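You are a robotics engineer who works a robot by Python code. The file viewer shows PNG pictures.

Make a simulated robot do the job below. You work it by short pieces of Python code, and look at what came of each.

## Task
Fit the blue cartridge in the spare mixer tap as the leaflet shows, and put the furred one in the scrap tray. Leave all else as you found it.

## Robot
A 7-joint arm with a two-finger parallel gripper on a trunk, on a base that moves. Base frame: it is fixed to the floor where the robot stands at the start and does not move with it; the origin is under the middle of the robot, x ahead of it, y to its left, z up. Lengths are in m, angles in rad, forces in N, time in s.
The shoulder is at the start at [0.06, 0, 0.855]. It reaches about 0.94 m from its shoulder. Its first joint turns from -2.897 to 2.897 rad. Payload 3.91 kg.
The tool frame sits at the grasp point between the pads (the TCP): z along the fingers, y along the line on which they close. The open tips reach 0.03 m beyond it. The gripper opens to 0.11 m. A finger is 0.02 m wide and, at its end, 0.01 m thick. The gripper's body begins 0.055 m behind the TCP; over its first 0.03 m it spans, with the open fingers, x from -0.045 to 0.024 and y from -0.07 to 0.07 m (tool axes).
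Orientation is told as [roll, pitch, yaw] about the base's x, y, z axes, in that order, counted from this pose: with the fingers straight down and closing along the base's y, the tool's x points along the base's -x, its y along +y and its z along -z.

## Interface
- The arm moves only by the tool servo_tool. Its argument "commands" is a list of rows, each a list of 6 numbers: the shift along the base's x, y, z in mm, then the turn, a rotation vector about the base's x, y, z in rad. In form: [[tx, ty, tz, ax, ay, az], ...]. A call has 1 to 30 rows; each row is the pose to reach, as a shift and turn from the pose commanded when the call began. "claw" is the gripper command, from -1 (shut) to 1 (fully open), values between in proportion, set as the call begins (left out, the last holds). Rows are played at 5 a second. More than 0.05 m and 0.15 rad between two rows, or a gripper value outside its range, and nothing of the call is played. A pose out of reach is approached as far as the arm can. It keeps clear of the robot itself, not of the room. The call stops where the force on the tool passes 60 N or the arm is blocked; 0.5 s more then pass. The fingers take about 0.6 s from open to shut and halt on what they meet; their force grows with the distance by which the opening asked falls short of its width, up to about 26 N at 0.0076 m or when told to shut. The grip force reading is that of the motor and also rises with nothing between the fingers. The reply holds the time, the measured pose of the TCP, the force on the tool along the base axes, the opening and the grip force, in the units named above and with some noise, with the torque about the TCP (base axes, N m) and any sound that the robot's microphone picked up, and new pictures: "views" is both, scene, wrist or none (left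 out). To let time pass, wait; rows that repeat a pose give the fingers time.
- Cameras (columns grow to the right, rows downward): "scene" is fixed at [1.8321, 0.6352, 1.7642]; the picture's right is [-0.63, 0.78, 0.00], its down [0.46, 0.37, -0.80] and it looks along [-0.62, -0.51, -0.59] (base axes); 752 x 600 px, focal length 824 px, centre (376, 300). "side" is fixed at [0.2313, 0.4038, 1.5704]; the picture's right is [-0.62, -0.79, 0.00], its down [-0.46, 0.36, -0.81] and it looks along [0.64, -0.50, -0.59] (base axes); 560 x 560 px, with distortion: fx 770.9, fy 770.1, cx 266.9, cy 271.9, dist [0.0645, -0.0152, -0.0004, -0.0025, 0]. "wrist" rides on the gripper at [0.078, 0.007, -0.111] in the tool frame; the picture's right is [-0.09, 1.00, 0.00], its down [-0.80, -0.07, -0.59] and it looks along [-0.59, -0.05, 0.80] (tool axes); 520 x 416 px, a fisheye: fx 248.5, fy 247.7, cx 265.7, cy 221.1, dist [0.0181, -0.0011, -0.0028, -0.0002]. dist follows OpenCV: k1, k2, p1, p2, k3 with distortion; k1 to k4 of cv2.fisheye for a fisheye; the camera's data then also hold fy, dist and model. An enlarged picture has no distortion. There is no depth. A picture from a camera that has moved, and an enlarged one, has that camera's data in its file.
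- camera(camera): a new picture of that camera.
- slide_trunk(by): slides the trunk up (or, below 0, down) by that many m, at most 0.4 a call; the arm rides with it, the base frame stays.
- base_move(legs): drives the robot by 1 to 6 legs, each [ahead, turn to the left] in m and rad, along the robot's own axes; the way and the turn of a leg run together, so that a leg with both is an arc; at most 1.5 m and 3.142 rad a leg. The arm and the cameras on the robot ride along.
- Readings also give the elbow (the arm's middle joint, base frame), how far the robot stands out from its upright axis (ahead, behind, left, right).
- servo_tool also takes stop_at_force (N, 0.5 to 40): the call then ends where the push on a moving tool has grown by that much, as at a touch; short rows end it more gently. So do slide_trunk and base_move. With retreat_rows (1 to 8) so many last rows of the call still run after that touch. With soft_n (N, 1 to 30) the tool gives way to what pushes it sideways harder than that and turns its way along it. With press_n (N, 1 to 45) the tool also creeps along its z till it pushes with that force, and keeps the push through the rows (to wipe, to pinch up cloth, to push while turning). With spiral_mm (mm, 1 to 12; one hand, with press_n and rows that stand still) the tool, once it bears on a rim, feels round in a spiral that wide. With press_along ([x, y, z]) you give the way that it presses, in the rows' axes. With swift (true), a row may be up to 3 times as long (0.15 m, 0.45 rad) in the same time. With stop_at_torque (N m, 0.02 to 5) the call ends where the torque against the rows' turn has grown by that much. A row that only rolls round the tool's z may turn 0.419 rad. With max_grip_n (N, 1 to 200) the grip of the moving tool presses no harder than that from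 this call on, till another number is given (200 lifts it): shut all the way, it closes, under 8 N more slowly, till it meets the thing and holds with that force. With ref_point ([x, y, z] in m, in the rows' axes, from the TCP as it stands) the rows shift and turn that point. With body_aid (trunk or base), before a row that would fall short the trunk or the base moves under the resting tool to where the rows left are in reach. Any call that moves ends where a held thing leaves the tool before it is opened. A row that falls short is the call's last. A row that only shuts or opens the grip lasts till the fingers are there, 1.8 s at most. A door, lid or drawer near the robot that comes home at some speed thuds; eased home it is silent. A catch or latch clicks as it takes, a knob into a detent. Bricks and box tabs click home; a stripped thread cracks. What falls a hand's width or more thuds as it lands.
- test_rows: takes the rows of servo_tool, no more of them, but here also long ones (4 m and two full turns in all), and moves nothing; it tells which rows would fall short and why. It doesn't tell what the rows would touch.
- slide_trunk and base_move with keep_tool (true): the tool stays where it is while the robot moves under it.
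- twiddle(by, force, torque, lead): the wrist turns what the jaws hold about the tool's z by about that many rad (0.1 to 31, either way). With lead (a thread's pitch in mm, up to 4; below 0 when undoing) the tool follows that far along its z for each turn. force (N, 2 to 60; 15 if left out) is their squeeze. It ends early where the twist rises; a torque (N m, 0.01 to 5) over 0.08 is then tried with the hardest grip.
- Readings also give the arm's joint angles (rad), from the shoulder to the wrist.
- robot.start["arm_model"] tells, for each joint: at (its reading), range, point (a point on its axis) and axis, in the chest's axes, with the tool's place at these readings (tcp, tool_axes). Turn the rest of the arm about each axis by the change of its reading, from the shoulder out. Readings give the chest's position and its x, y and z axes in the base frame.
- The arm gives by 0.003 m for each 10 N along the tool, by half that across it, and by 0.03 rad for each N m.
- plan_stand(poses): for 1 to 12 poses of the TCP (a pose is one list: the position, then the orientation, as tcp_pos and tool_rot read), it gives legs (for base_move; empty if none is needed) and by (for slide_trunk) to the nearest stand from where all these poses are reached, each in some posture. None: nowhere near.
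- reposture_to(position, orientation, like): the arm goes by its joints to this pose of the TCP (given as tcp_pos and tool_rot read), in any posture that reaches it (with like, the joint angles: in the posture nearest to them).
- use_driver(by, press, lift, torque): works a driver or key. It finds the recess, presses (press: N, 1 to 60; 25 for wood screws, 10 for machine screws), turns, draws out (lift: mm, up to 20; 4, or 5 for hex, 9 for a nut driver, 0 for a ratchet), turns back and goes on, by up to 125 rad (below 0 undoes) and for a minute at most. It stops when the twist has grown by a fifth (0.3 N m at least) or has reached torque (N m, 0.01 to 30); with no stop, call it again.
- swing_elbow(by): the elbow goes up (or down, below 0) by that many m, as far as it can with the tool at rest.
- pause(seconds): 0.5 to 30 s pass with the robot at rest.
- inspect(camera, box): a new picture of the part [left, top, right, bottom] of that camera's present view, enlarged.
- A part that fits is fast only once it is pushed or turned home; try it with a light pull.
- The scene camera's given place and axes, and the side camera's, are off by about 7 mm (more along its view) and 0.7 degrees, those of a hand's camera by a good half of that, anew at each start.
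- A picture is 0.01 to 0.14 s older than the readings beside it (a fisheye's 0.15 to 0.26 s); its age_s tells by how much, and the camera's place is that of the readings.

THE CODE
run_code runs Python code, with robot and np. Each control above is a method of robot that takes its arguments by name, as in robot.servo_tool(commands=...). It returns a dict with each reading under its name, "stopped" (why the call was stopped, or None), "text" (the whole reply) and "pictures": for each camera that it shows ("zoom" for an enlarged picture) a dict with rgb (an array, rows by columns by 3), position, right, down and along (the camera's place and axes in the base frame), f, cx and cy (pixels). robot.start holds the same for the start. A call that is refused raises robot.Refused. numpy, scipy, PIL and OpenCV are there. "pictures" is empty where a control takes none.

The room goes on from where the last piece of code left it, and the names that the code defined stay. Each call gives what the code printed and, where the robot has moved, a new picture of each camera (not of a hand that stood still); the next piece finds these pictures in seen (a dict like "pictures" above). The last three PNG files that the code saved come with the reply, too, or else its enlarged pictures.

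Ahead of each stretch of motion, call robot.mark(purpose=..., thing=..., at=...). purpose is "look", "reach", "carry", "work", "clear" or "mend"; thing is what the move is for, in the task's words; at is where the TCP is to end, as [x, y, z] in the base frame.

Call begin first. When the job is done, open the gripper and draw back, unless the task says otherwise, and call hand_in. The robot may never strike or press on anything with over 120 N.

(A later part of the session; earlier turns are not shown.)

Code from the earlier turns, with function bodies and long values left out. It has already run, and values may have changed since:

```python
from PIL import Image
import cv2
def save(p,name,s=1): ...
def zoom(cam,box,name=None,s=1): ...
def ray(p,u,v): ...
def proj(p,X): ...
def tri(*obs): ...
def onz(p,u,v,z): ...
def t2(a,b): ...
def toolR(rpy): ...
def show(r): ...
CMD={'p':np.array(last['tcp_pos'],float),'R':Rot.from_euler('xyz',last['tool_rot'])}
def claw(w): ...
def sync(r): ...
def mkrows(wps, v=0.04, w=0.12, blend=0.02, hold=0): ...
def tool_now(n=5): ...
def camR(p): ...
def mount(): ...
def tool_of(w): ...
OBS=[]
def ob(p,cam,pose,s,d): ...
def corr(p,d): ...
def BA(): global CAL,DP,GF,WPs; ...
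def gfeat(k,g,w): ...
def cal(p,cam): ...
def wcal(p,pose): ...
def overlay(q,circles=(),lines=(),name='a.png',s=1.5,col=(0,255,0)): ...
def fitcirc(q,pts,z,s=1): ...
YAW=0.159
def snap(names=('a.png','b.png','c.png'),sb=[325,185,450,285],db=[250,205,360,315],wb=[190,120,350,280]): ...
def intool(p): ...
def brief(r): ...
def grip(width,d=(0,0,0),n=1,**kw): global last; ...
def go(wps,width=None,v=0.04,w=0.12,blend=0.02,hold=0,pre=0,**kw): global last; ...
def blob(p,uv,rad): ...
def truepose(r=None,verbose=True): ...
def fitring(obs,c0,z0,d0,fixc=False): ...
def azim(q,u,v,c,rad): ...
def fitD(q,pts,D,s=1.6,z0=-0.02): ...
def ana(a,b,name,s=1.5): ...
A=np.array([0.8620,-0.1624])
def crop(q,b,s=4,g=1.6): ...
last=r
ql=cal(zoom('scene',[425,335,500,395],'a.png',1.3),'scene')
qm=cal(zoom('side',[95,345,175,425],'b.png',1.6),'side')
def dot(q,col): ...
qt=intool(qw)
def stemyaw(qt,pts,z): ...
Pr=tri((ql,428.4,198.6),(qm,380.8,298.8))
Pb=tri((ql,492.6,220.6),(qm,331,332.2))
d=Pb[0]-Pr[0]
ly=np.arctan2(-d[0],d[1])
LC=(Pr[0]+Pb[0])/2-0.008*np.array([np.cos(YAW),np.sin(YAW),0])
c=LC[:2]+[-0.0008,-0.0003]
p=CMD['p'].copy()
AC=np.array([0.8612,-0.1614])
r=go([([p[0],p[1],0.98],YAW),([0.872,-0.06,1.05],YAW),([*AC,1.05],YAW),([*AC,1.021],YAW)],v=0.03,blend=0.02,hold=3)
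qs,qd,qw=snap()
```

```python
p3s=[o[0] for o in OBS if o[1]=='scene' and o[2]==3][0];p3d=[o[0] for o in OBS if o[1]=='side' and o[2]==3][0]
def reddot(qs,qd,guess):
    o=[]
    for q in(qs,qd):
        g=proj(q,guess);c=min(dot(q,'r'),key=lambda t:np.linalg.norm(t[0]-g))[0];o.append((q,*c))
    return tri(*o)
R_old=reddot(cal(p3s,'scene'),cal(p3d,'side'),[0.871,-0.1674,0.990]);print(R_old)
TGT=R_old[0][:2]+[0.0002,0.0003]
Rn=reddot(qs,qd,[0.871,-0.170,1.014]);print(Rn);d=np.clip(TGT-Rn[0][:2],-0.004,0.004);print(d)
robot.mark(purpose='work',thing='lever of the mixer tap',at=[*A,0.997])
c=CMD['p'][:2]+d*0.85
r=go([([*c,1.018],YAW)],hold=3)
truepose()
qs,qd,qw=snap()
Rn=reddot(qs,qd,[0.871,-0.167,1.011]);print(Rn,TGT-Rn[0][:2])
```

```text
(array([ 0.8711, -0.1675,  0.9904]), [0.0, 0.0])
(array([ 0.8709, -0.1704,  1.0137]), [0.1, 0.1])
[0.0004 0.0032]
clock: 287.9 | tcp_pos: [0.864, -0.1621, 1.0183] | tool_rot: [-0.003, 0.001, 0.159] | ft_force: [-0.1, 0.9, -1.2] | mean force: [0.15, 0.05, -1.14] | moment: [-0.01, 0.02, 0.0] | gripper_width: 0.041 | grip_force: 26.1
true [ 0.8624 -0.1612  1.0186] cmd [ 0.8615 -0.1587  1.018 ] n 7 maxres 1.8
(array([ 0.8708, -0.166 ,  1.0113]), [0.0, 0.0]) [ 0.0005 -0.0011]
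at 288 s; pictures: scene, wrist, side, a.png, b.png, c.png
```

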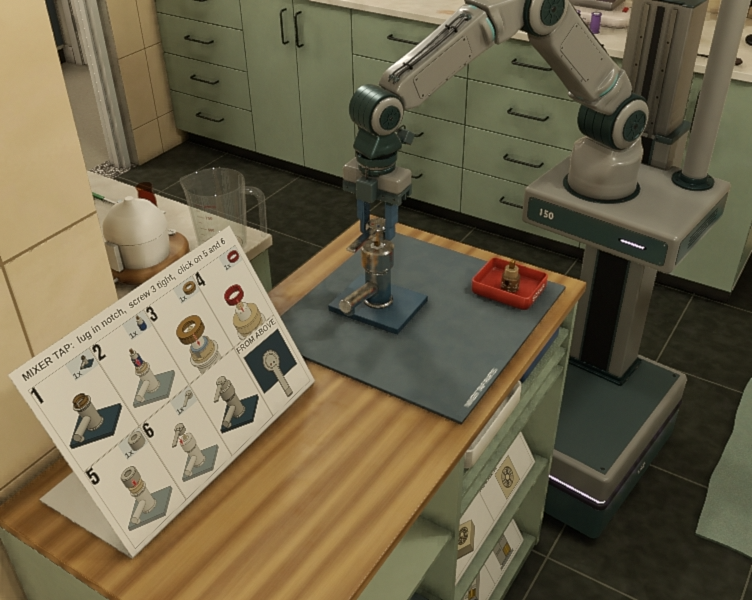

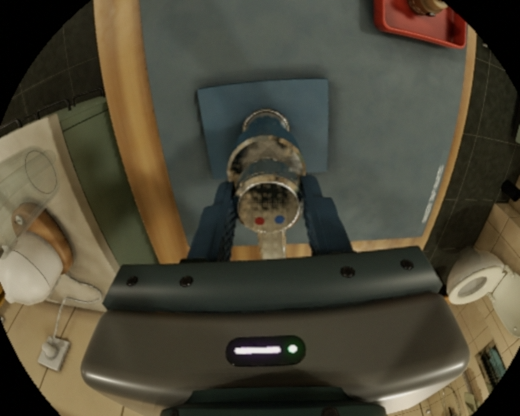

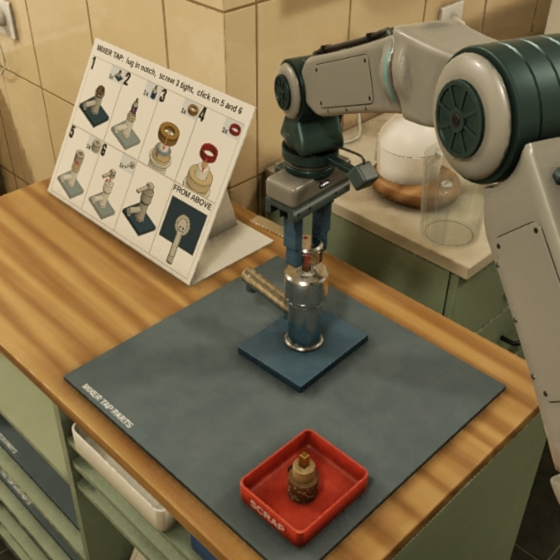

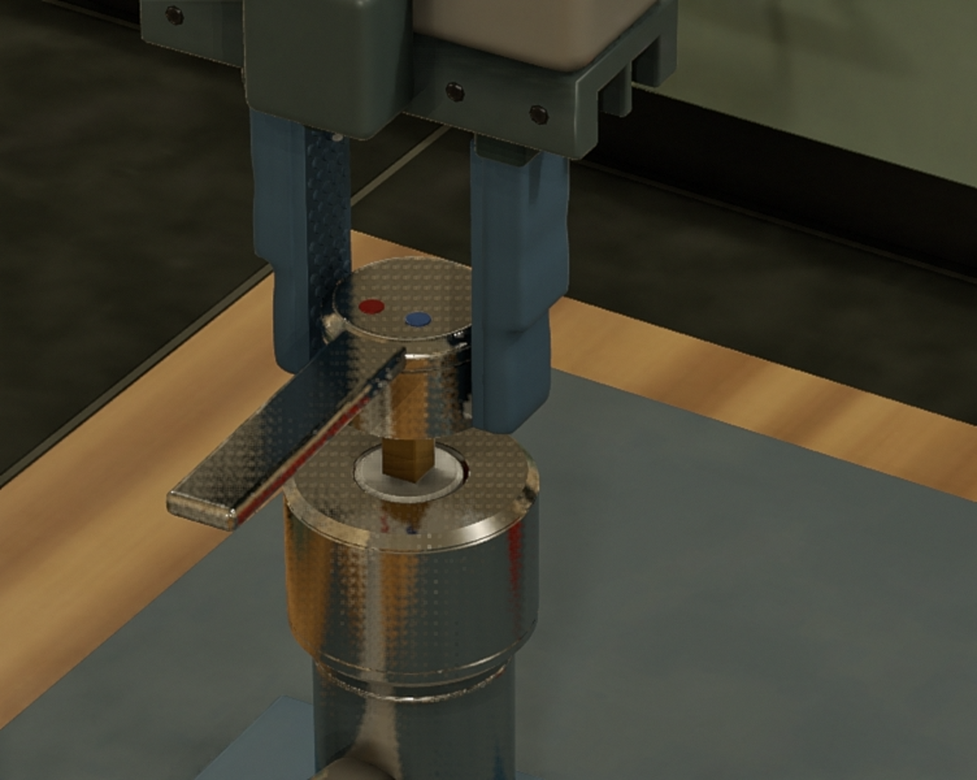

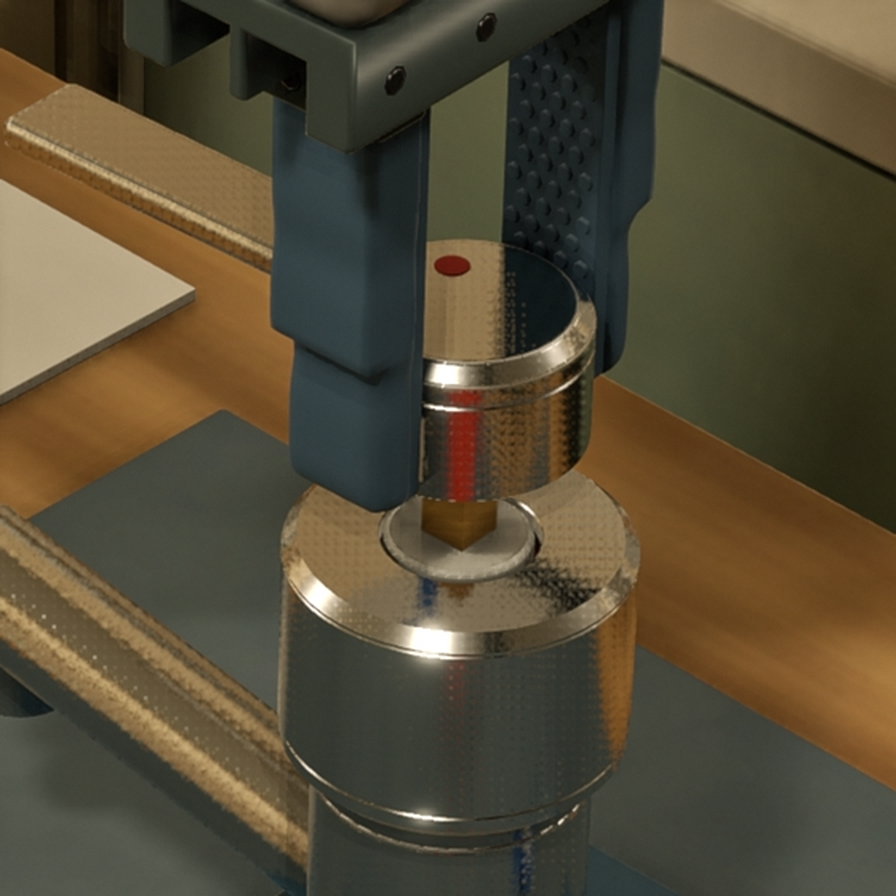

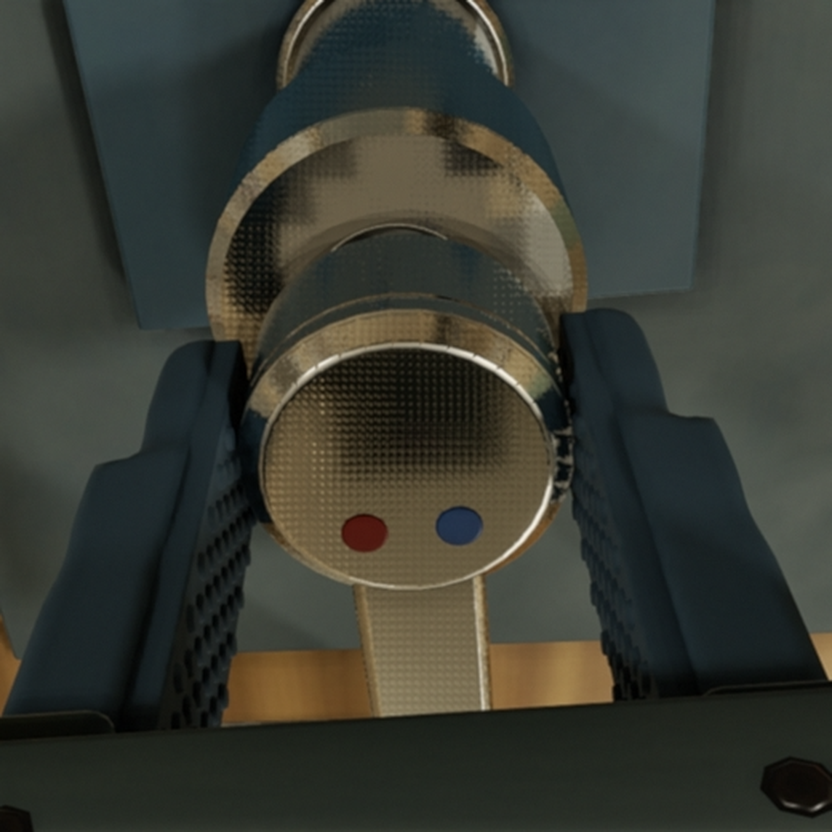

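```python
c=CMD['p'][:2]+[0.0004,-0.0007]
r=go([([*c,1.0172],YAW)],hold=0)
r=go([([*c,0.991],YAW)],v=0.0025,stop_at_force=8,soft_n=2)
truepose()
qs,qd,qw=snap()
Rn=reddot(qs,qd,[0.871,-0.167,last['tcp_pos'][2]-0.007]);print(Rn,TGT-Rn[0][:2])
```

```text
clock: 288.6 | tcp_pos: [0.8642, -0.1609, 1.0179] | tool_rot: [-0.003, 0.001, 0.159] | ft_force: [-0.3, -0.9, -1.5] | moment: [-0.01, 0.02, 0.01] | gripper_width: 0.041 | grip_force: 26.0
clock: 291.4 | tcp_pos: [0.8635, -0.1636, 0.998] | tool_rot: [-0.003, 0.001, 0.159] | ft_force: [-1.5, -0.3, -0.7] | moment: [-0.07, -0.02, 0.02] | gripper_width: 0.041 | grip_force: 26.1 | heard: snap | stopped in row 12: the force on the tool changed by as much as was asked; the commanded pose now lies on the row's line, as far along as the tool got
true [ 0.8626 -0.1622  0.9977] cmd [ 0.8619 -0.1594  0.998 ] n 7 maxres 1.3
(array([ 0.871 , -0.167 ,  0.9904]), [0.1, 0.1]) [ 0.0003 -0.0002]
at 291 s; pictures: scene, wrist, side, a.png, b.png, c.png
```

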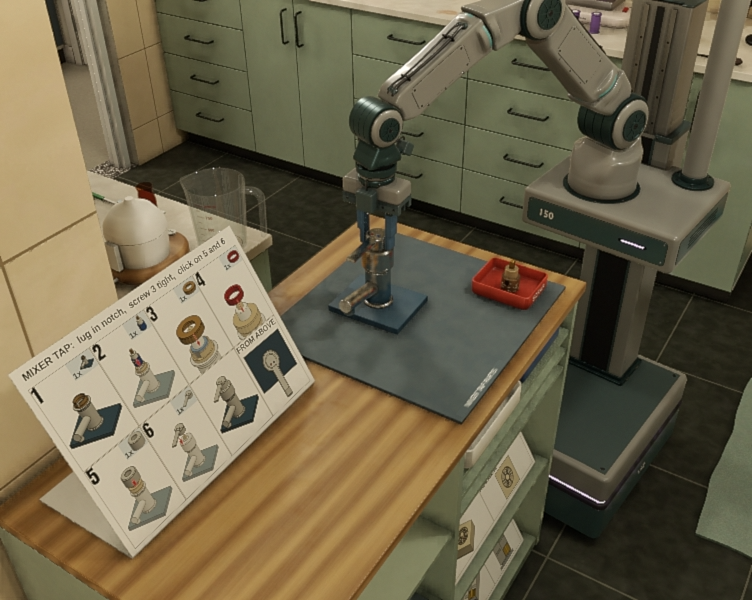

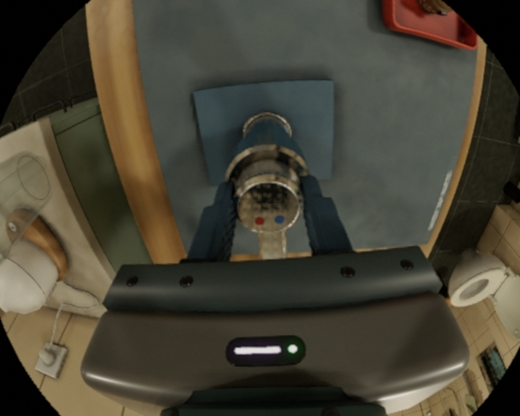

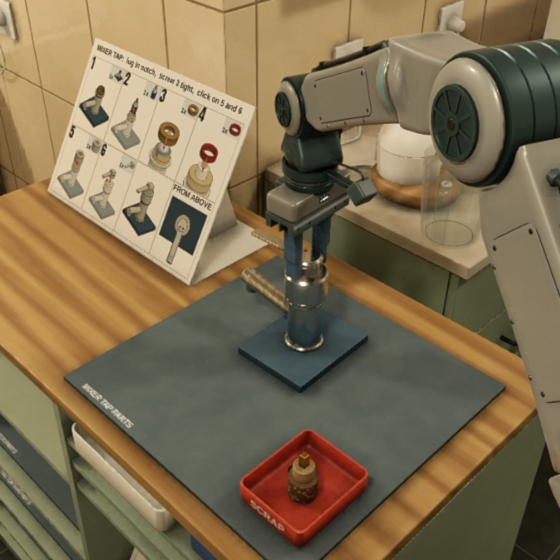

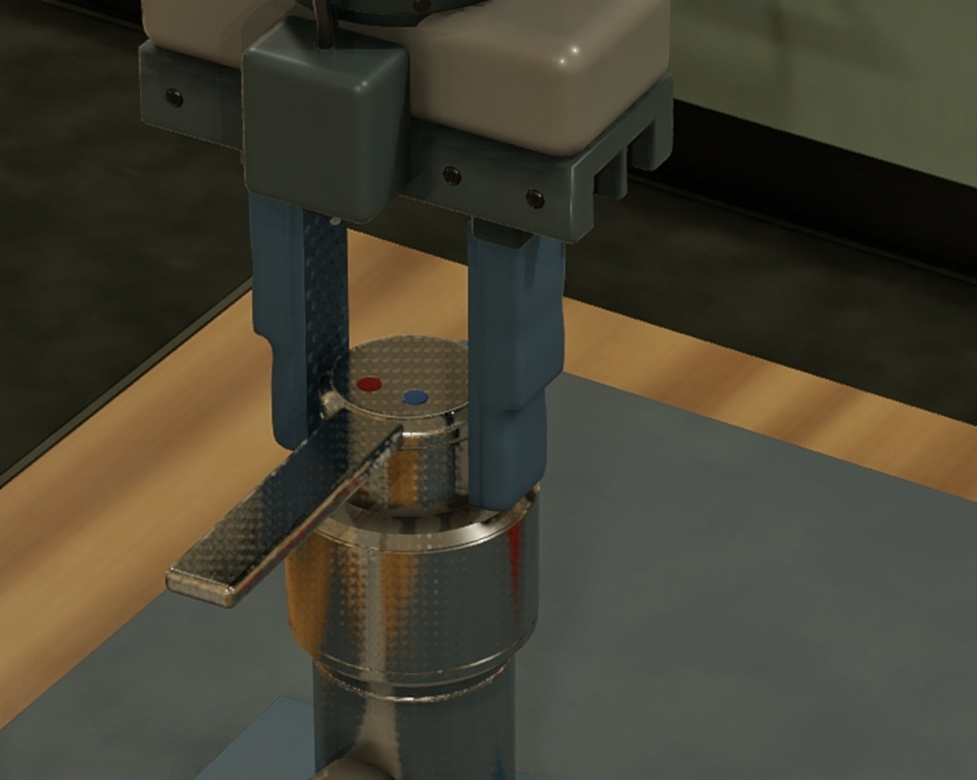

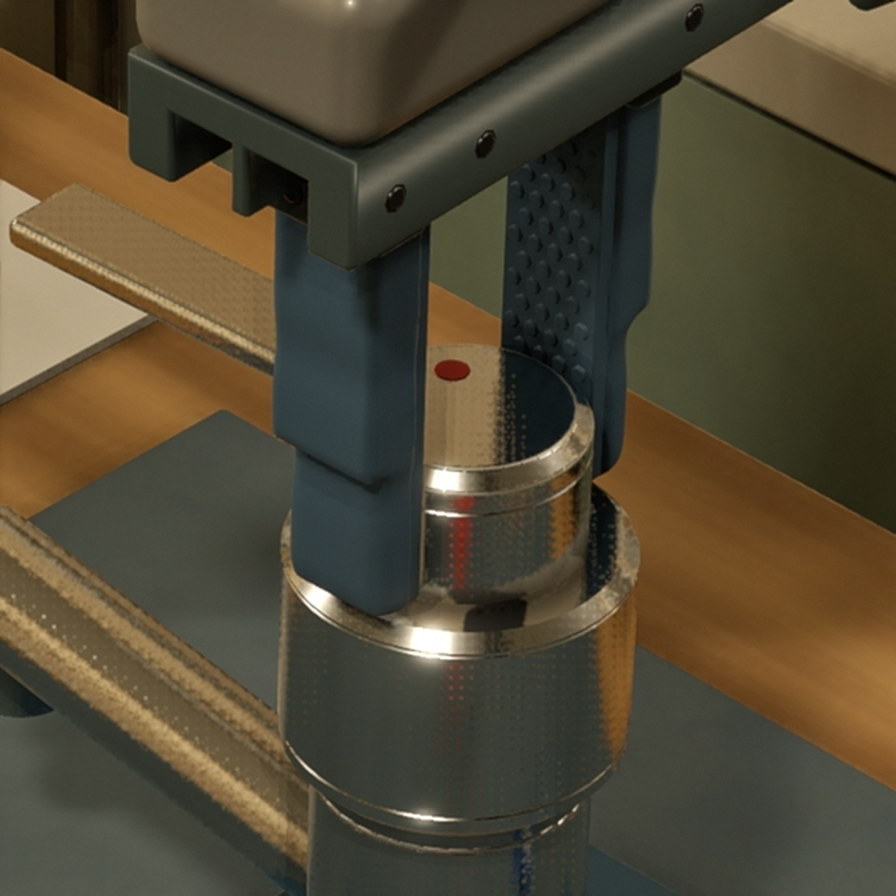

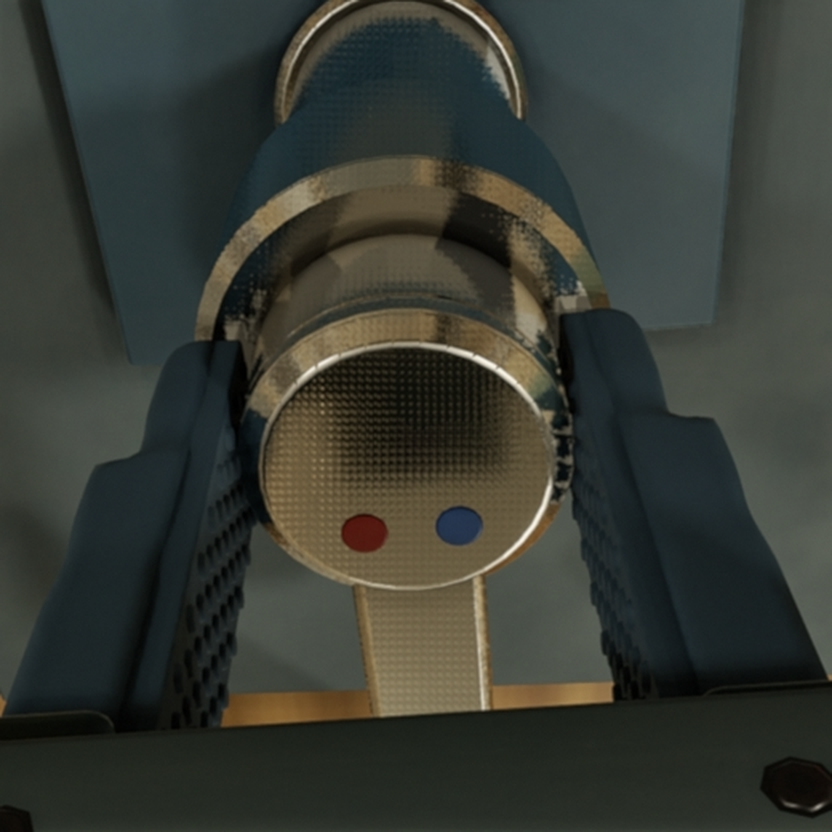

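```python
r=robot.servo_tool(commands=[[0,0,z,0,0,0] for z in (0.3,0.6,0.8,0.8,0.8,0.8)]);last=r;brief(r);CMD['p']=CMD['p']+[0,0,0.0008]
qs,qd,qw=snap()
print(reddot(qs,qd,[0.871,-0.167,0.9904]))
save(qs,'a.png')
```

```text
clock: 292.7 | tcp_pos: [0.8635, -0.1636, 0.998] | tool_rot: [-0.003, 0.003, 0.159] | ft_force: [-2.8, -1.1, -2.7] | mean force: [-3.27, -1.46, -2.35] | moment: [-0.06, -0.04, 0.02] | gripper_width: 0.041 | grip_force: 26.1
(array([ 0.871 , -0.167 ,  0.9904]), [0.1, 0.1])
at 293 s; pictures: scene, wrist, side, b.png, c.png, a.png
```

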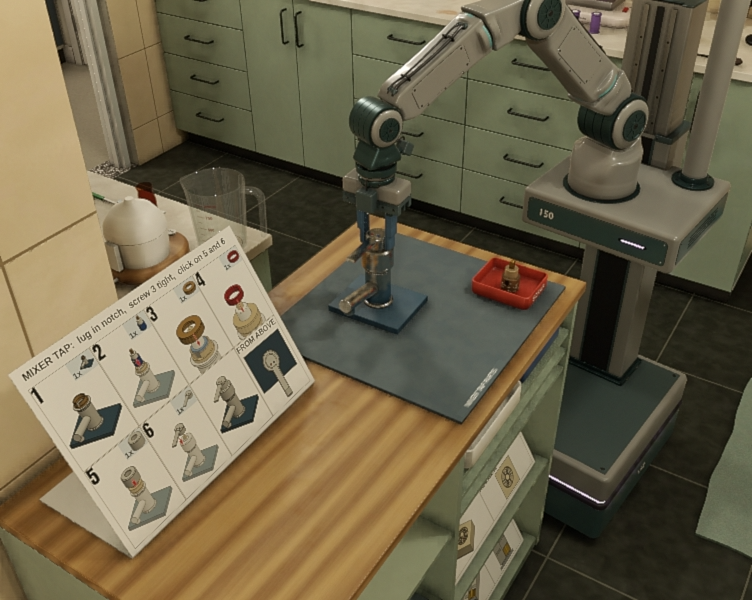

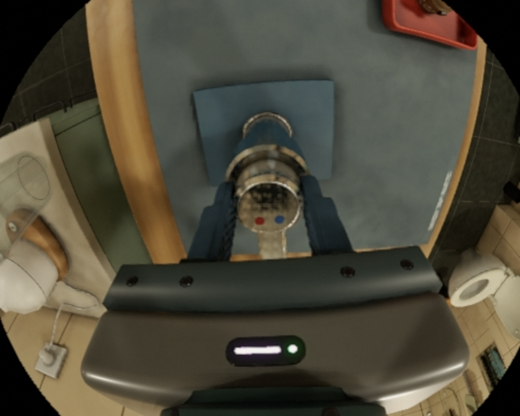

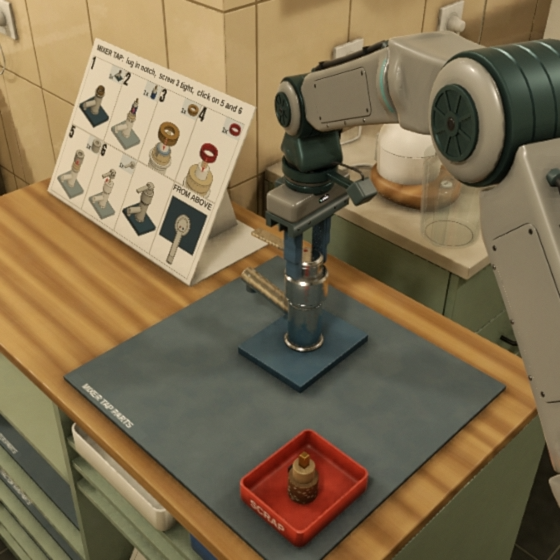

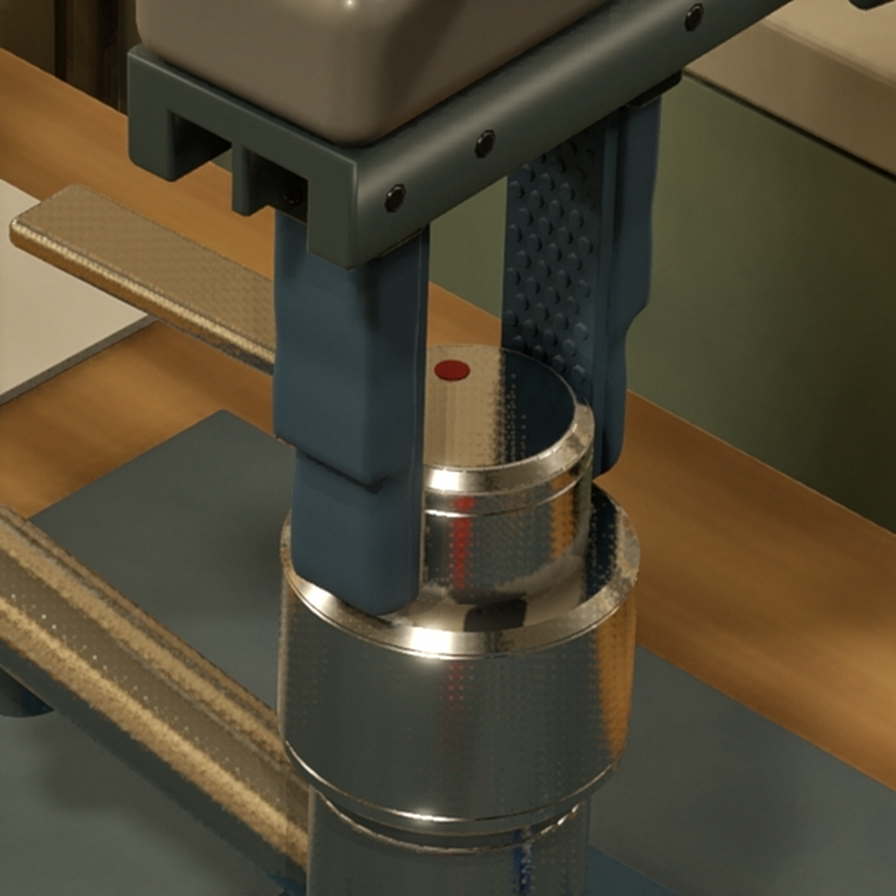

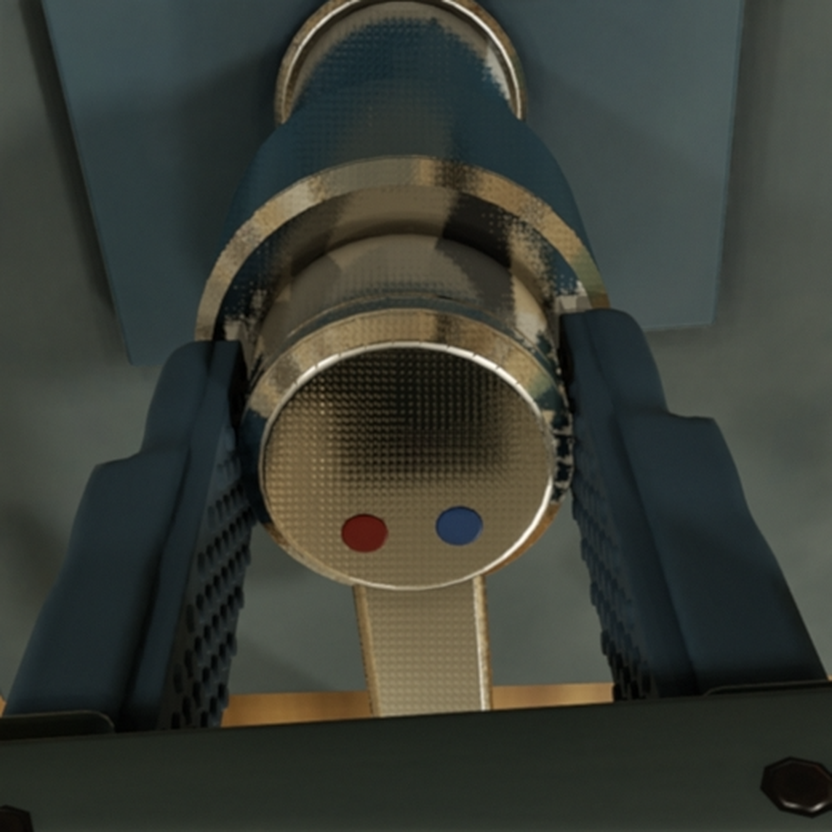

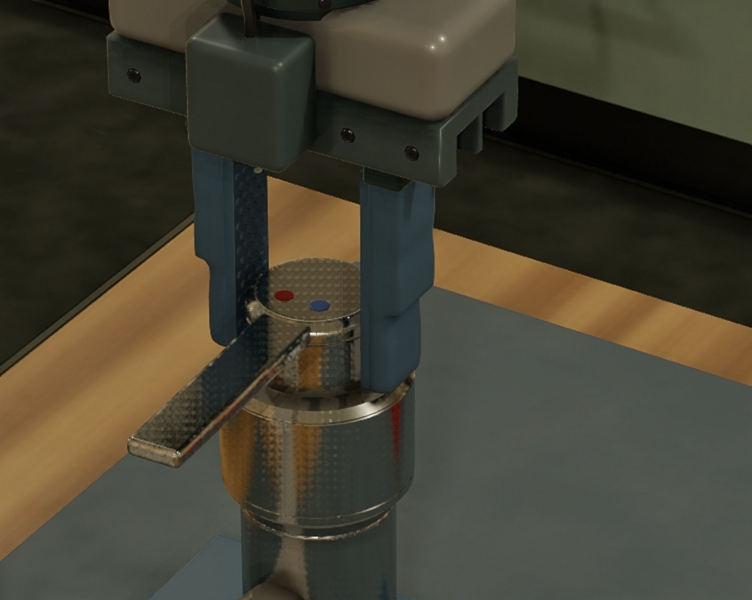

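```python
robot.mark(purpose='clear',thing='lever of the mixer tap',at=[0.74,-0.16,1.14])
r=grip(0.07)
p=CMD['p'].copy()
r=go([([p[0],p[1],1.08],YAW),([0.74,-0.16,1.14],YAW)],width=0.11,v=0.035,blend=0.03)
S1b=zoom('scene',[310,215,460,335],'a.png',1.3);D1b=zoom('side',[235,225,405,395],'b.png',1.6);zoom('side',[225,410,385,560],'c.png',1.3)
print(reddot(cal(S1b,'scene'),cal(D1b,'side'),[0.871,-0.167,0.9904]))
```

```text
clock: 293.3 | tcp_pos: [0.8652, -0.1619, 0.9993] | tool_rot: [-0.003, 0.001, 0.16] | ft_force: [0.3, -0.4, 0.0] | mean force: [-1.17, -0.77, -1.25] | moment: [-0.02, 0.01, -0.02] | gripper_width: 0.0699 | grip_force: 0.0
clock: 295.5 | tcp_pos: [0.7431, -0.1636, 1.1375] | tool_rot: [-0.004, 0.001, 0.159] | ft_force: [0.1, -0.4, 0.1] | moment: [0.01, -0.02, -0.01] | gripper_width: 0.11 | grip_force: 0.1
(array([ 0.871 , -0.1669,  0.9905]), [0.0, 0.0])
at 295 s; pictures: scene, wrist, side, a.png, b.png, c.png
```

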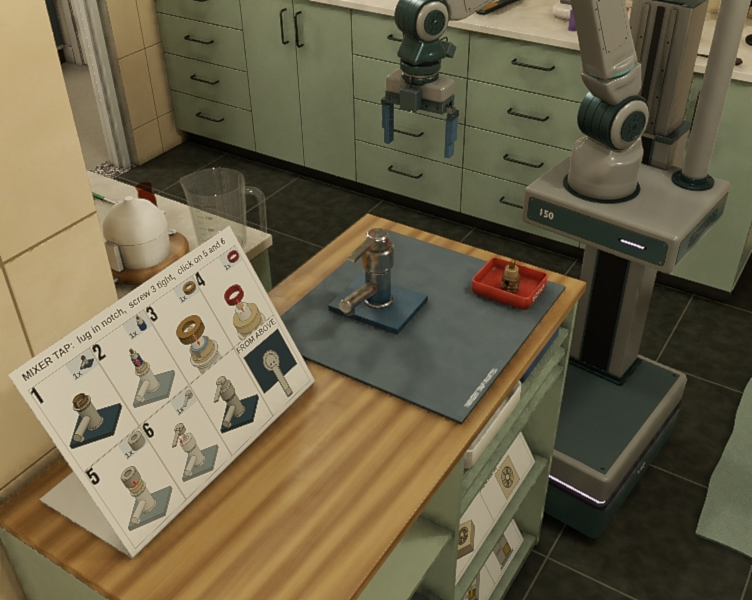

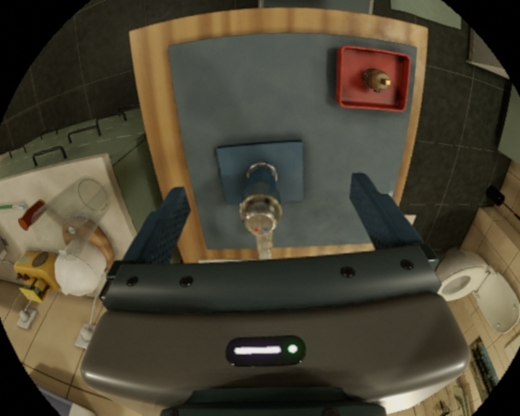

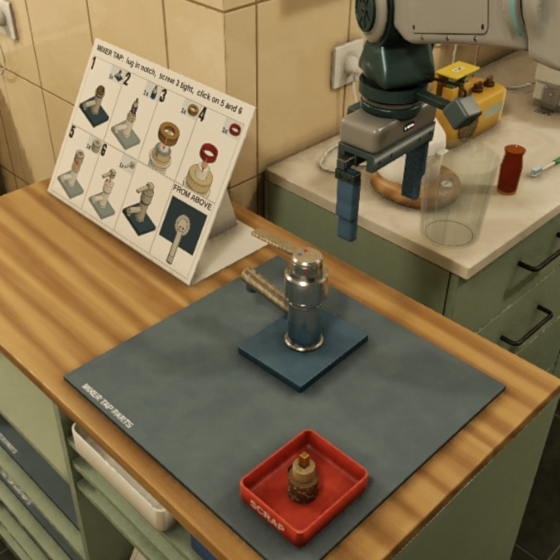

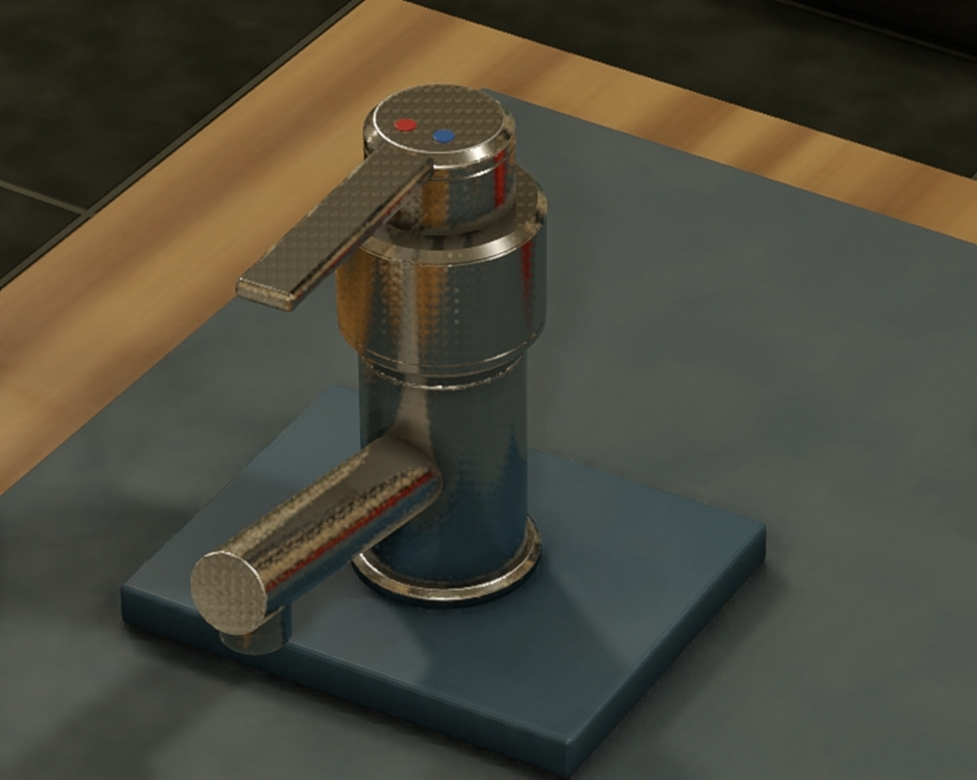

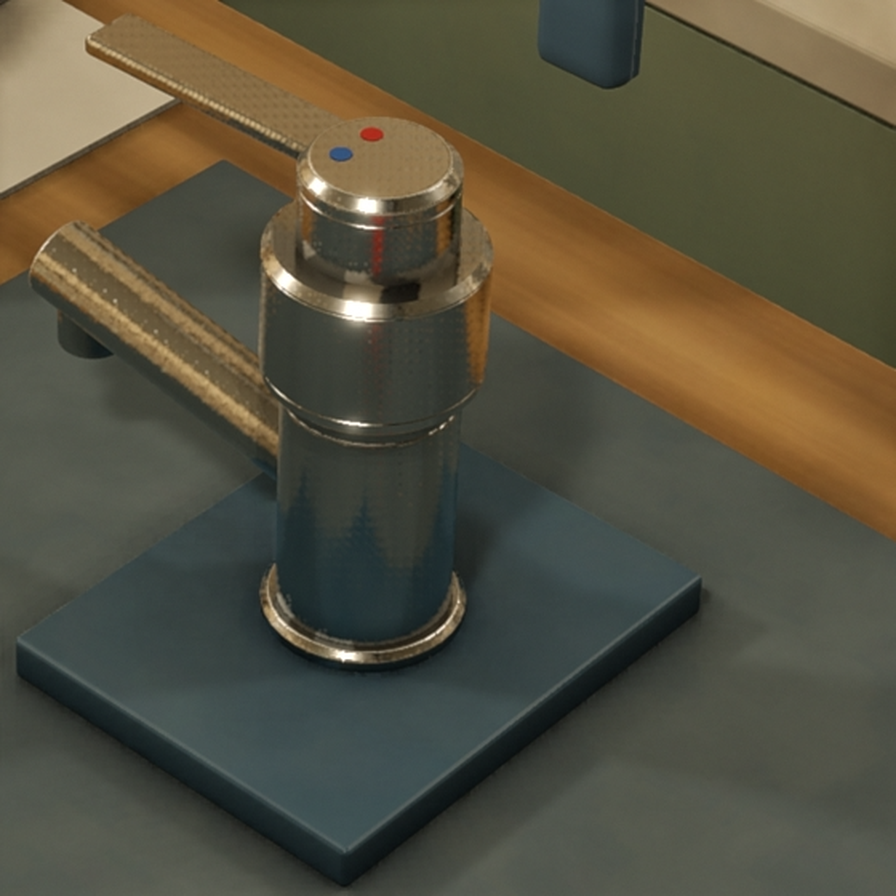

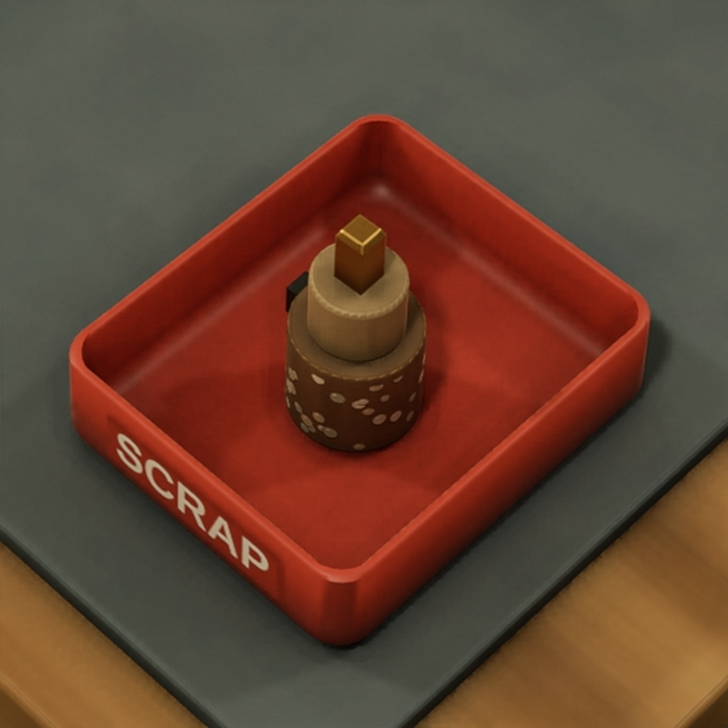

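Request:
hand_in()

```text
Handed in.
```

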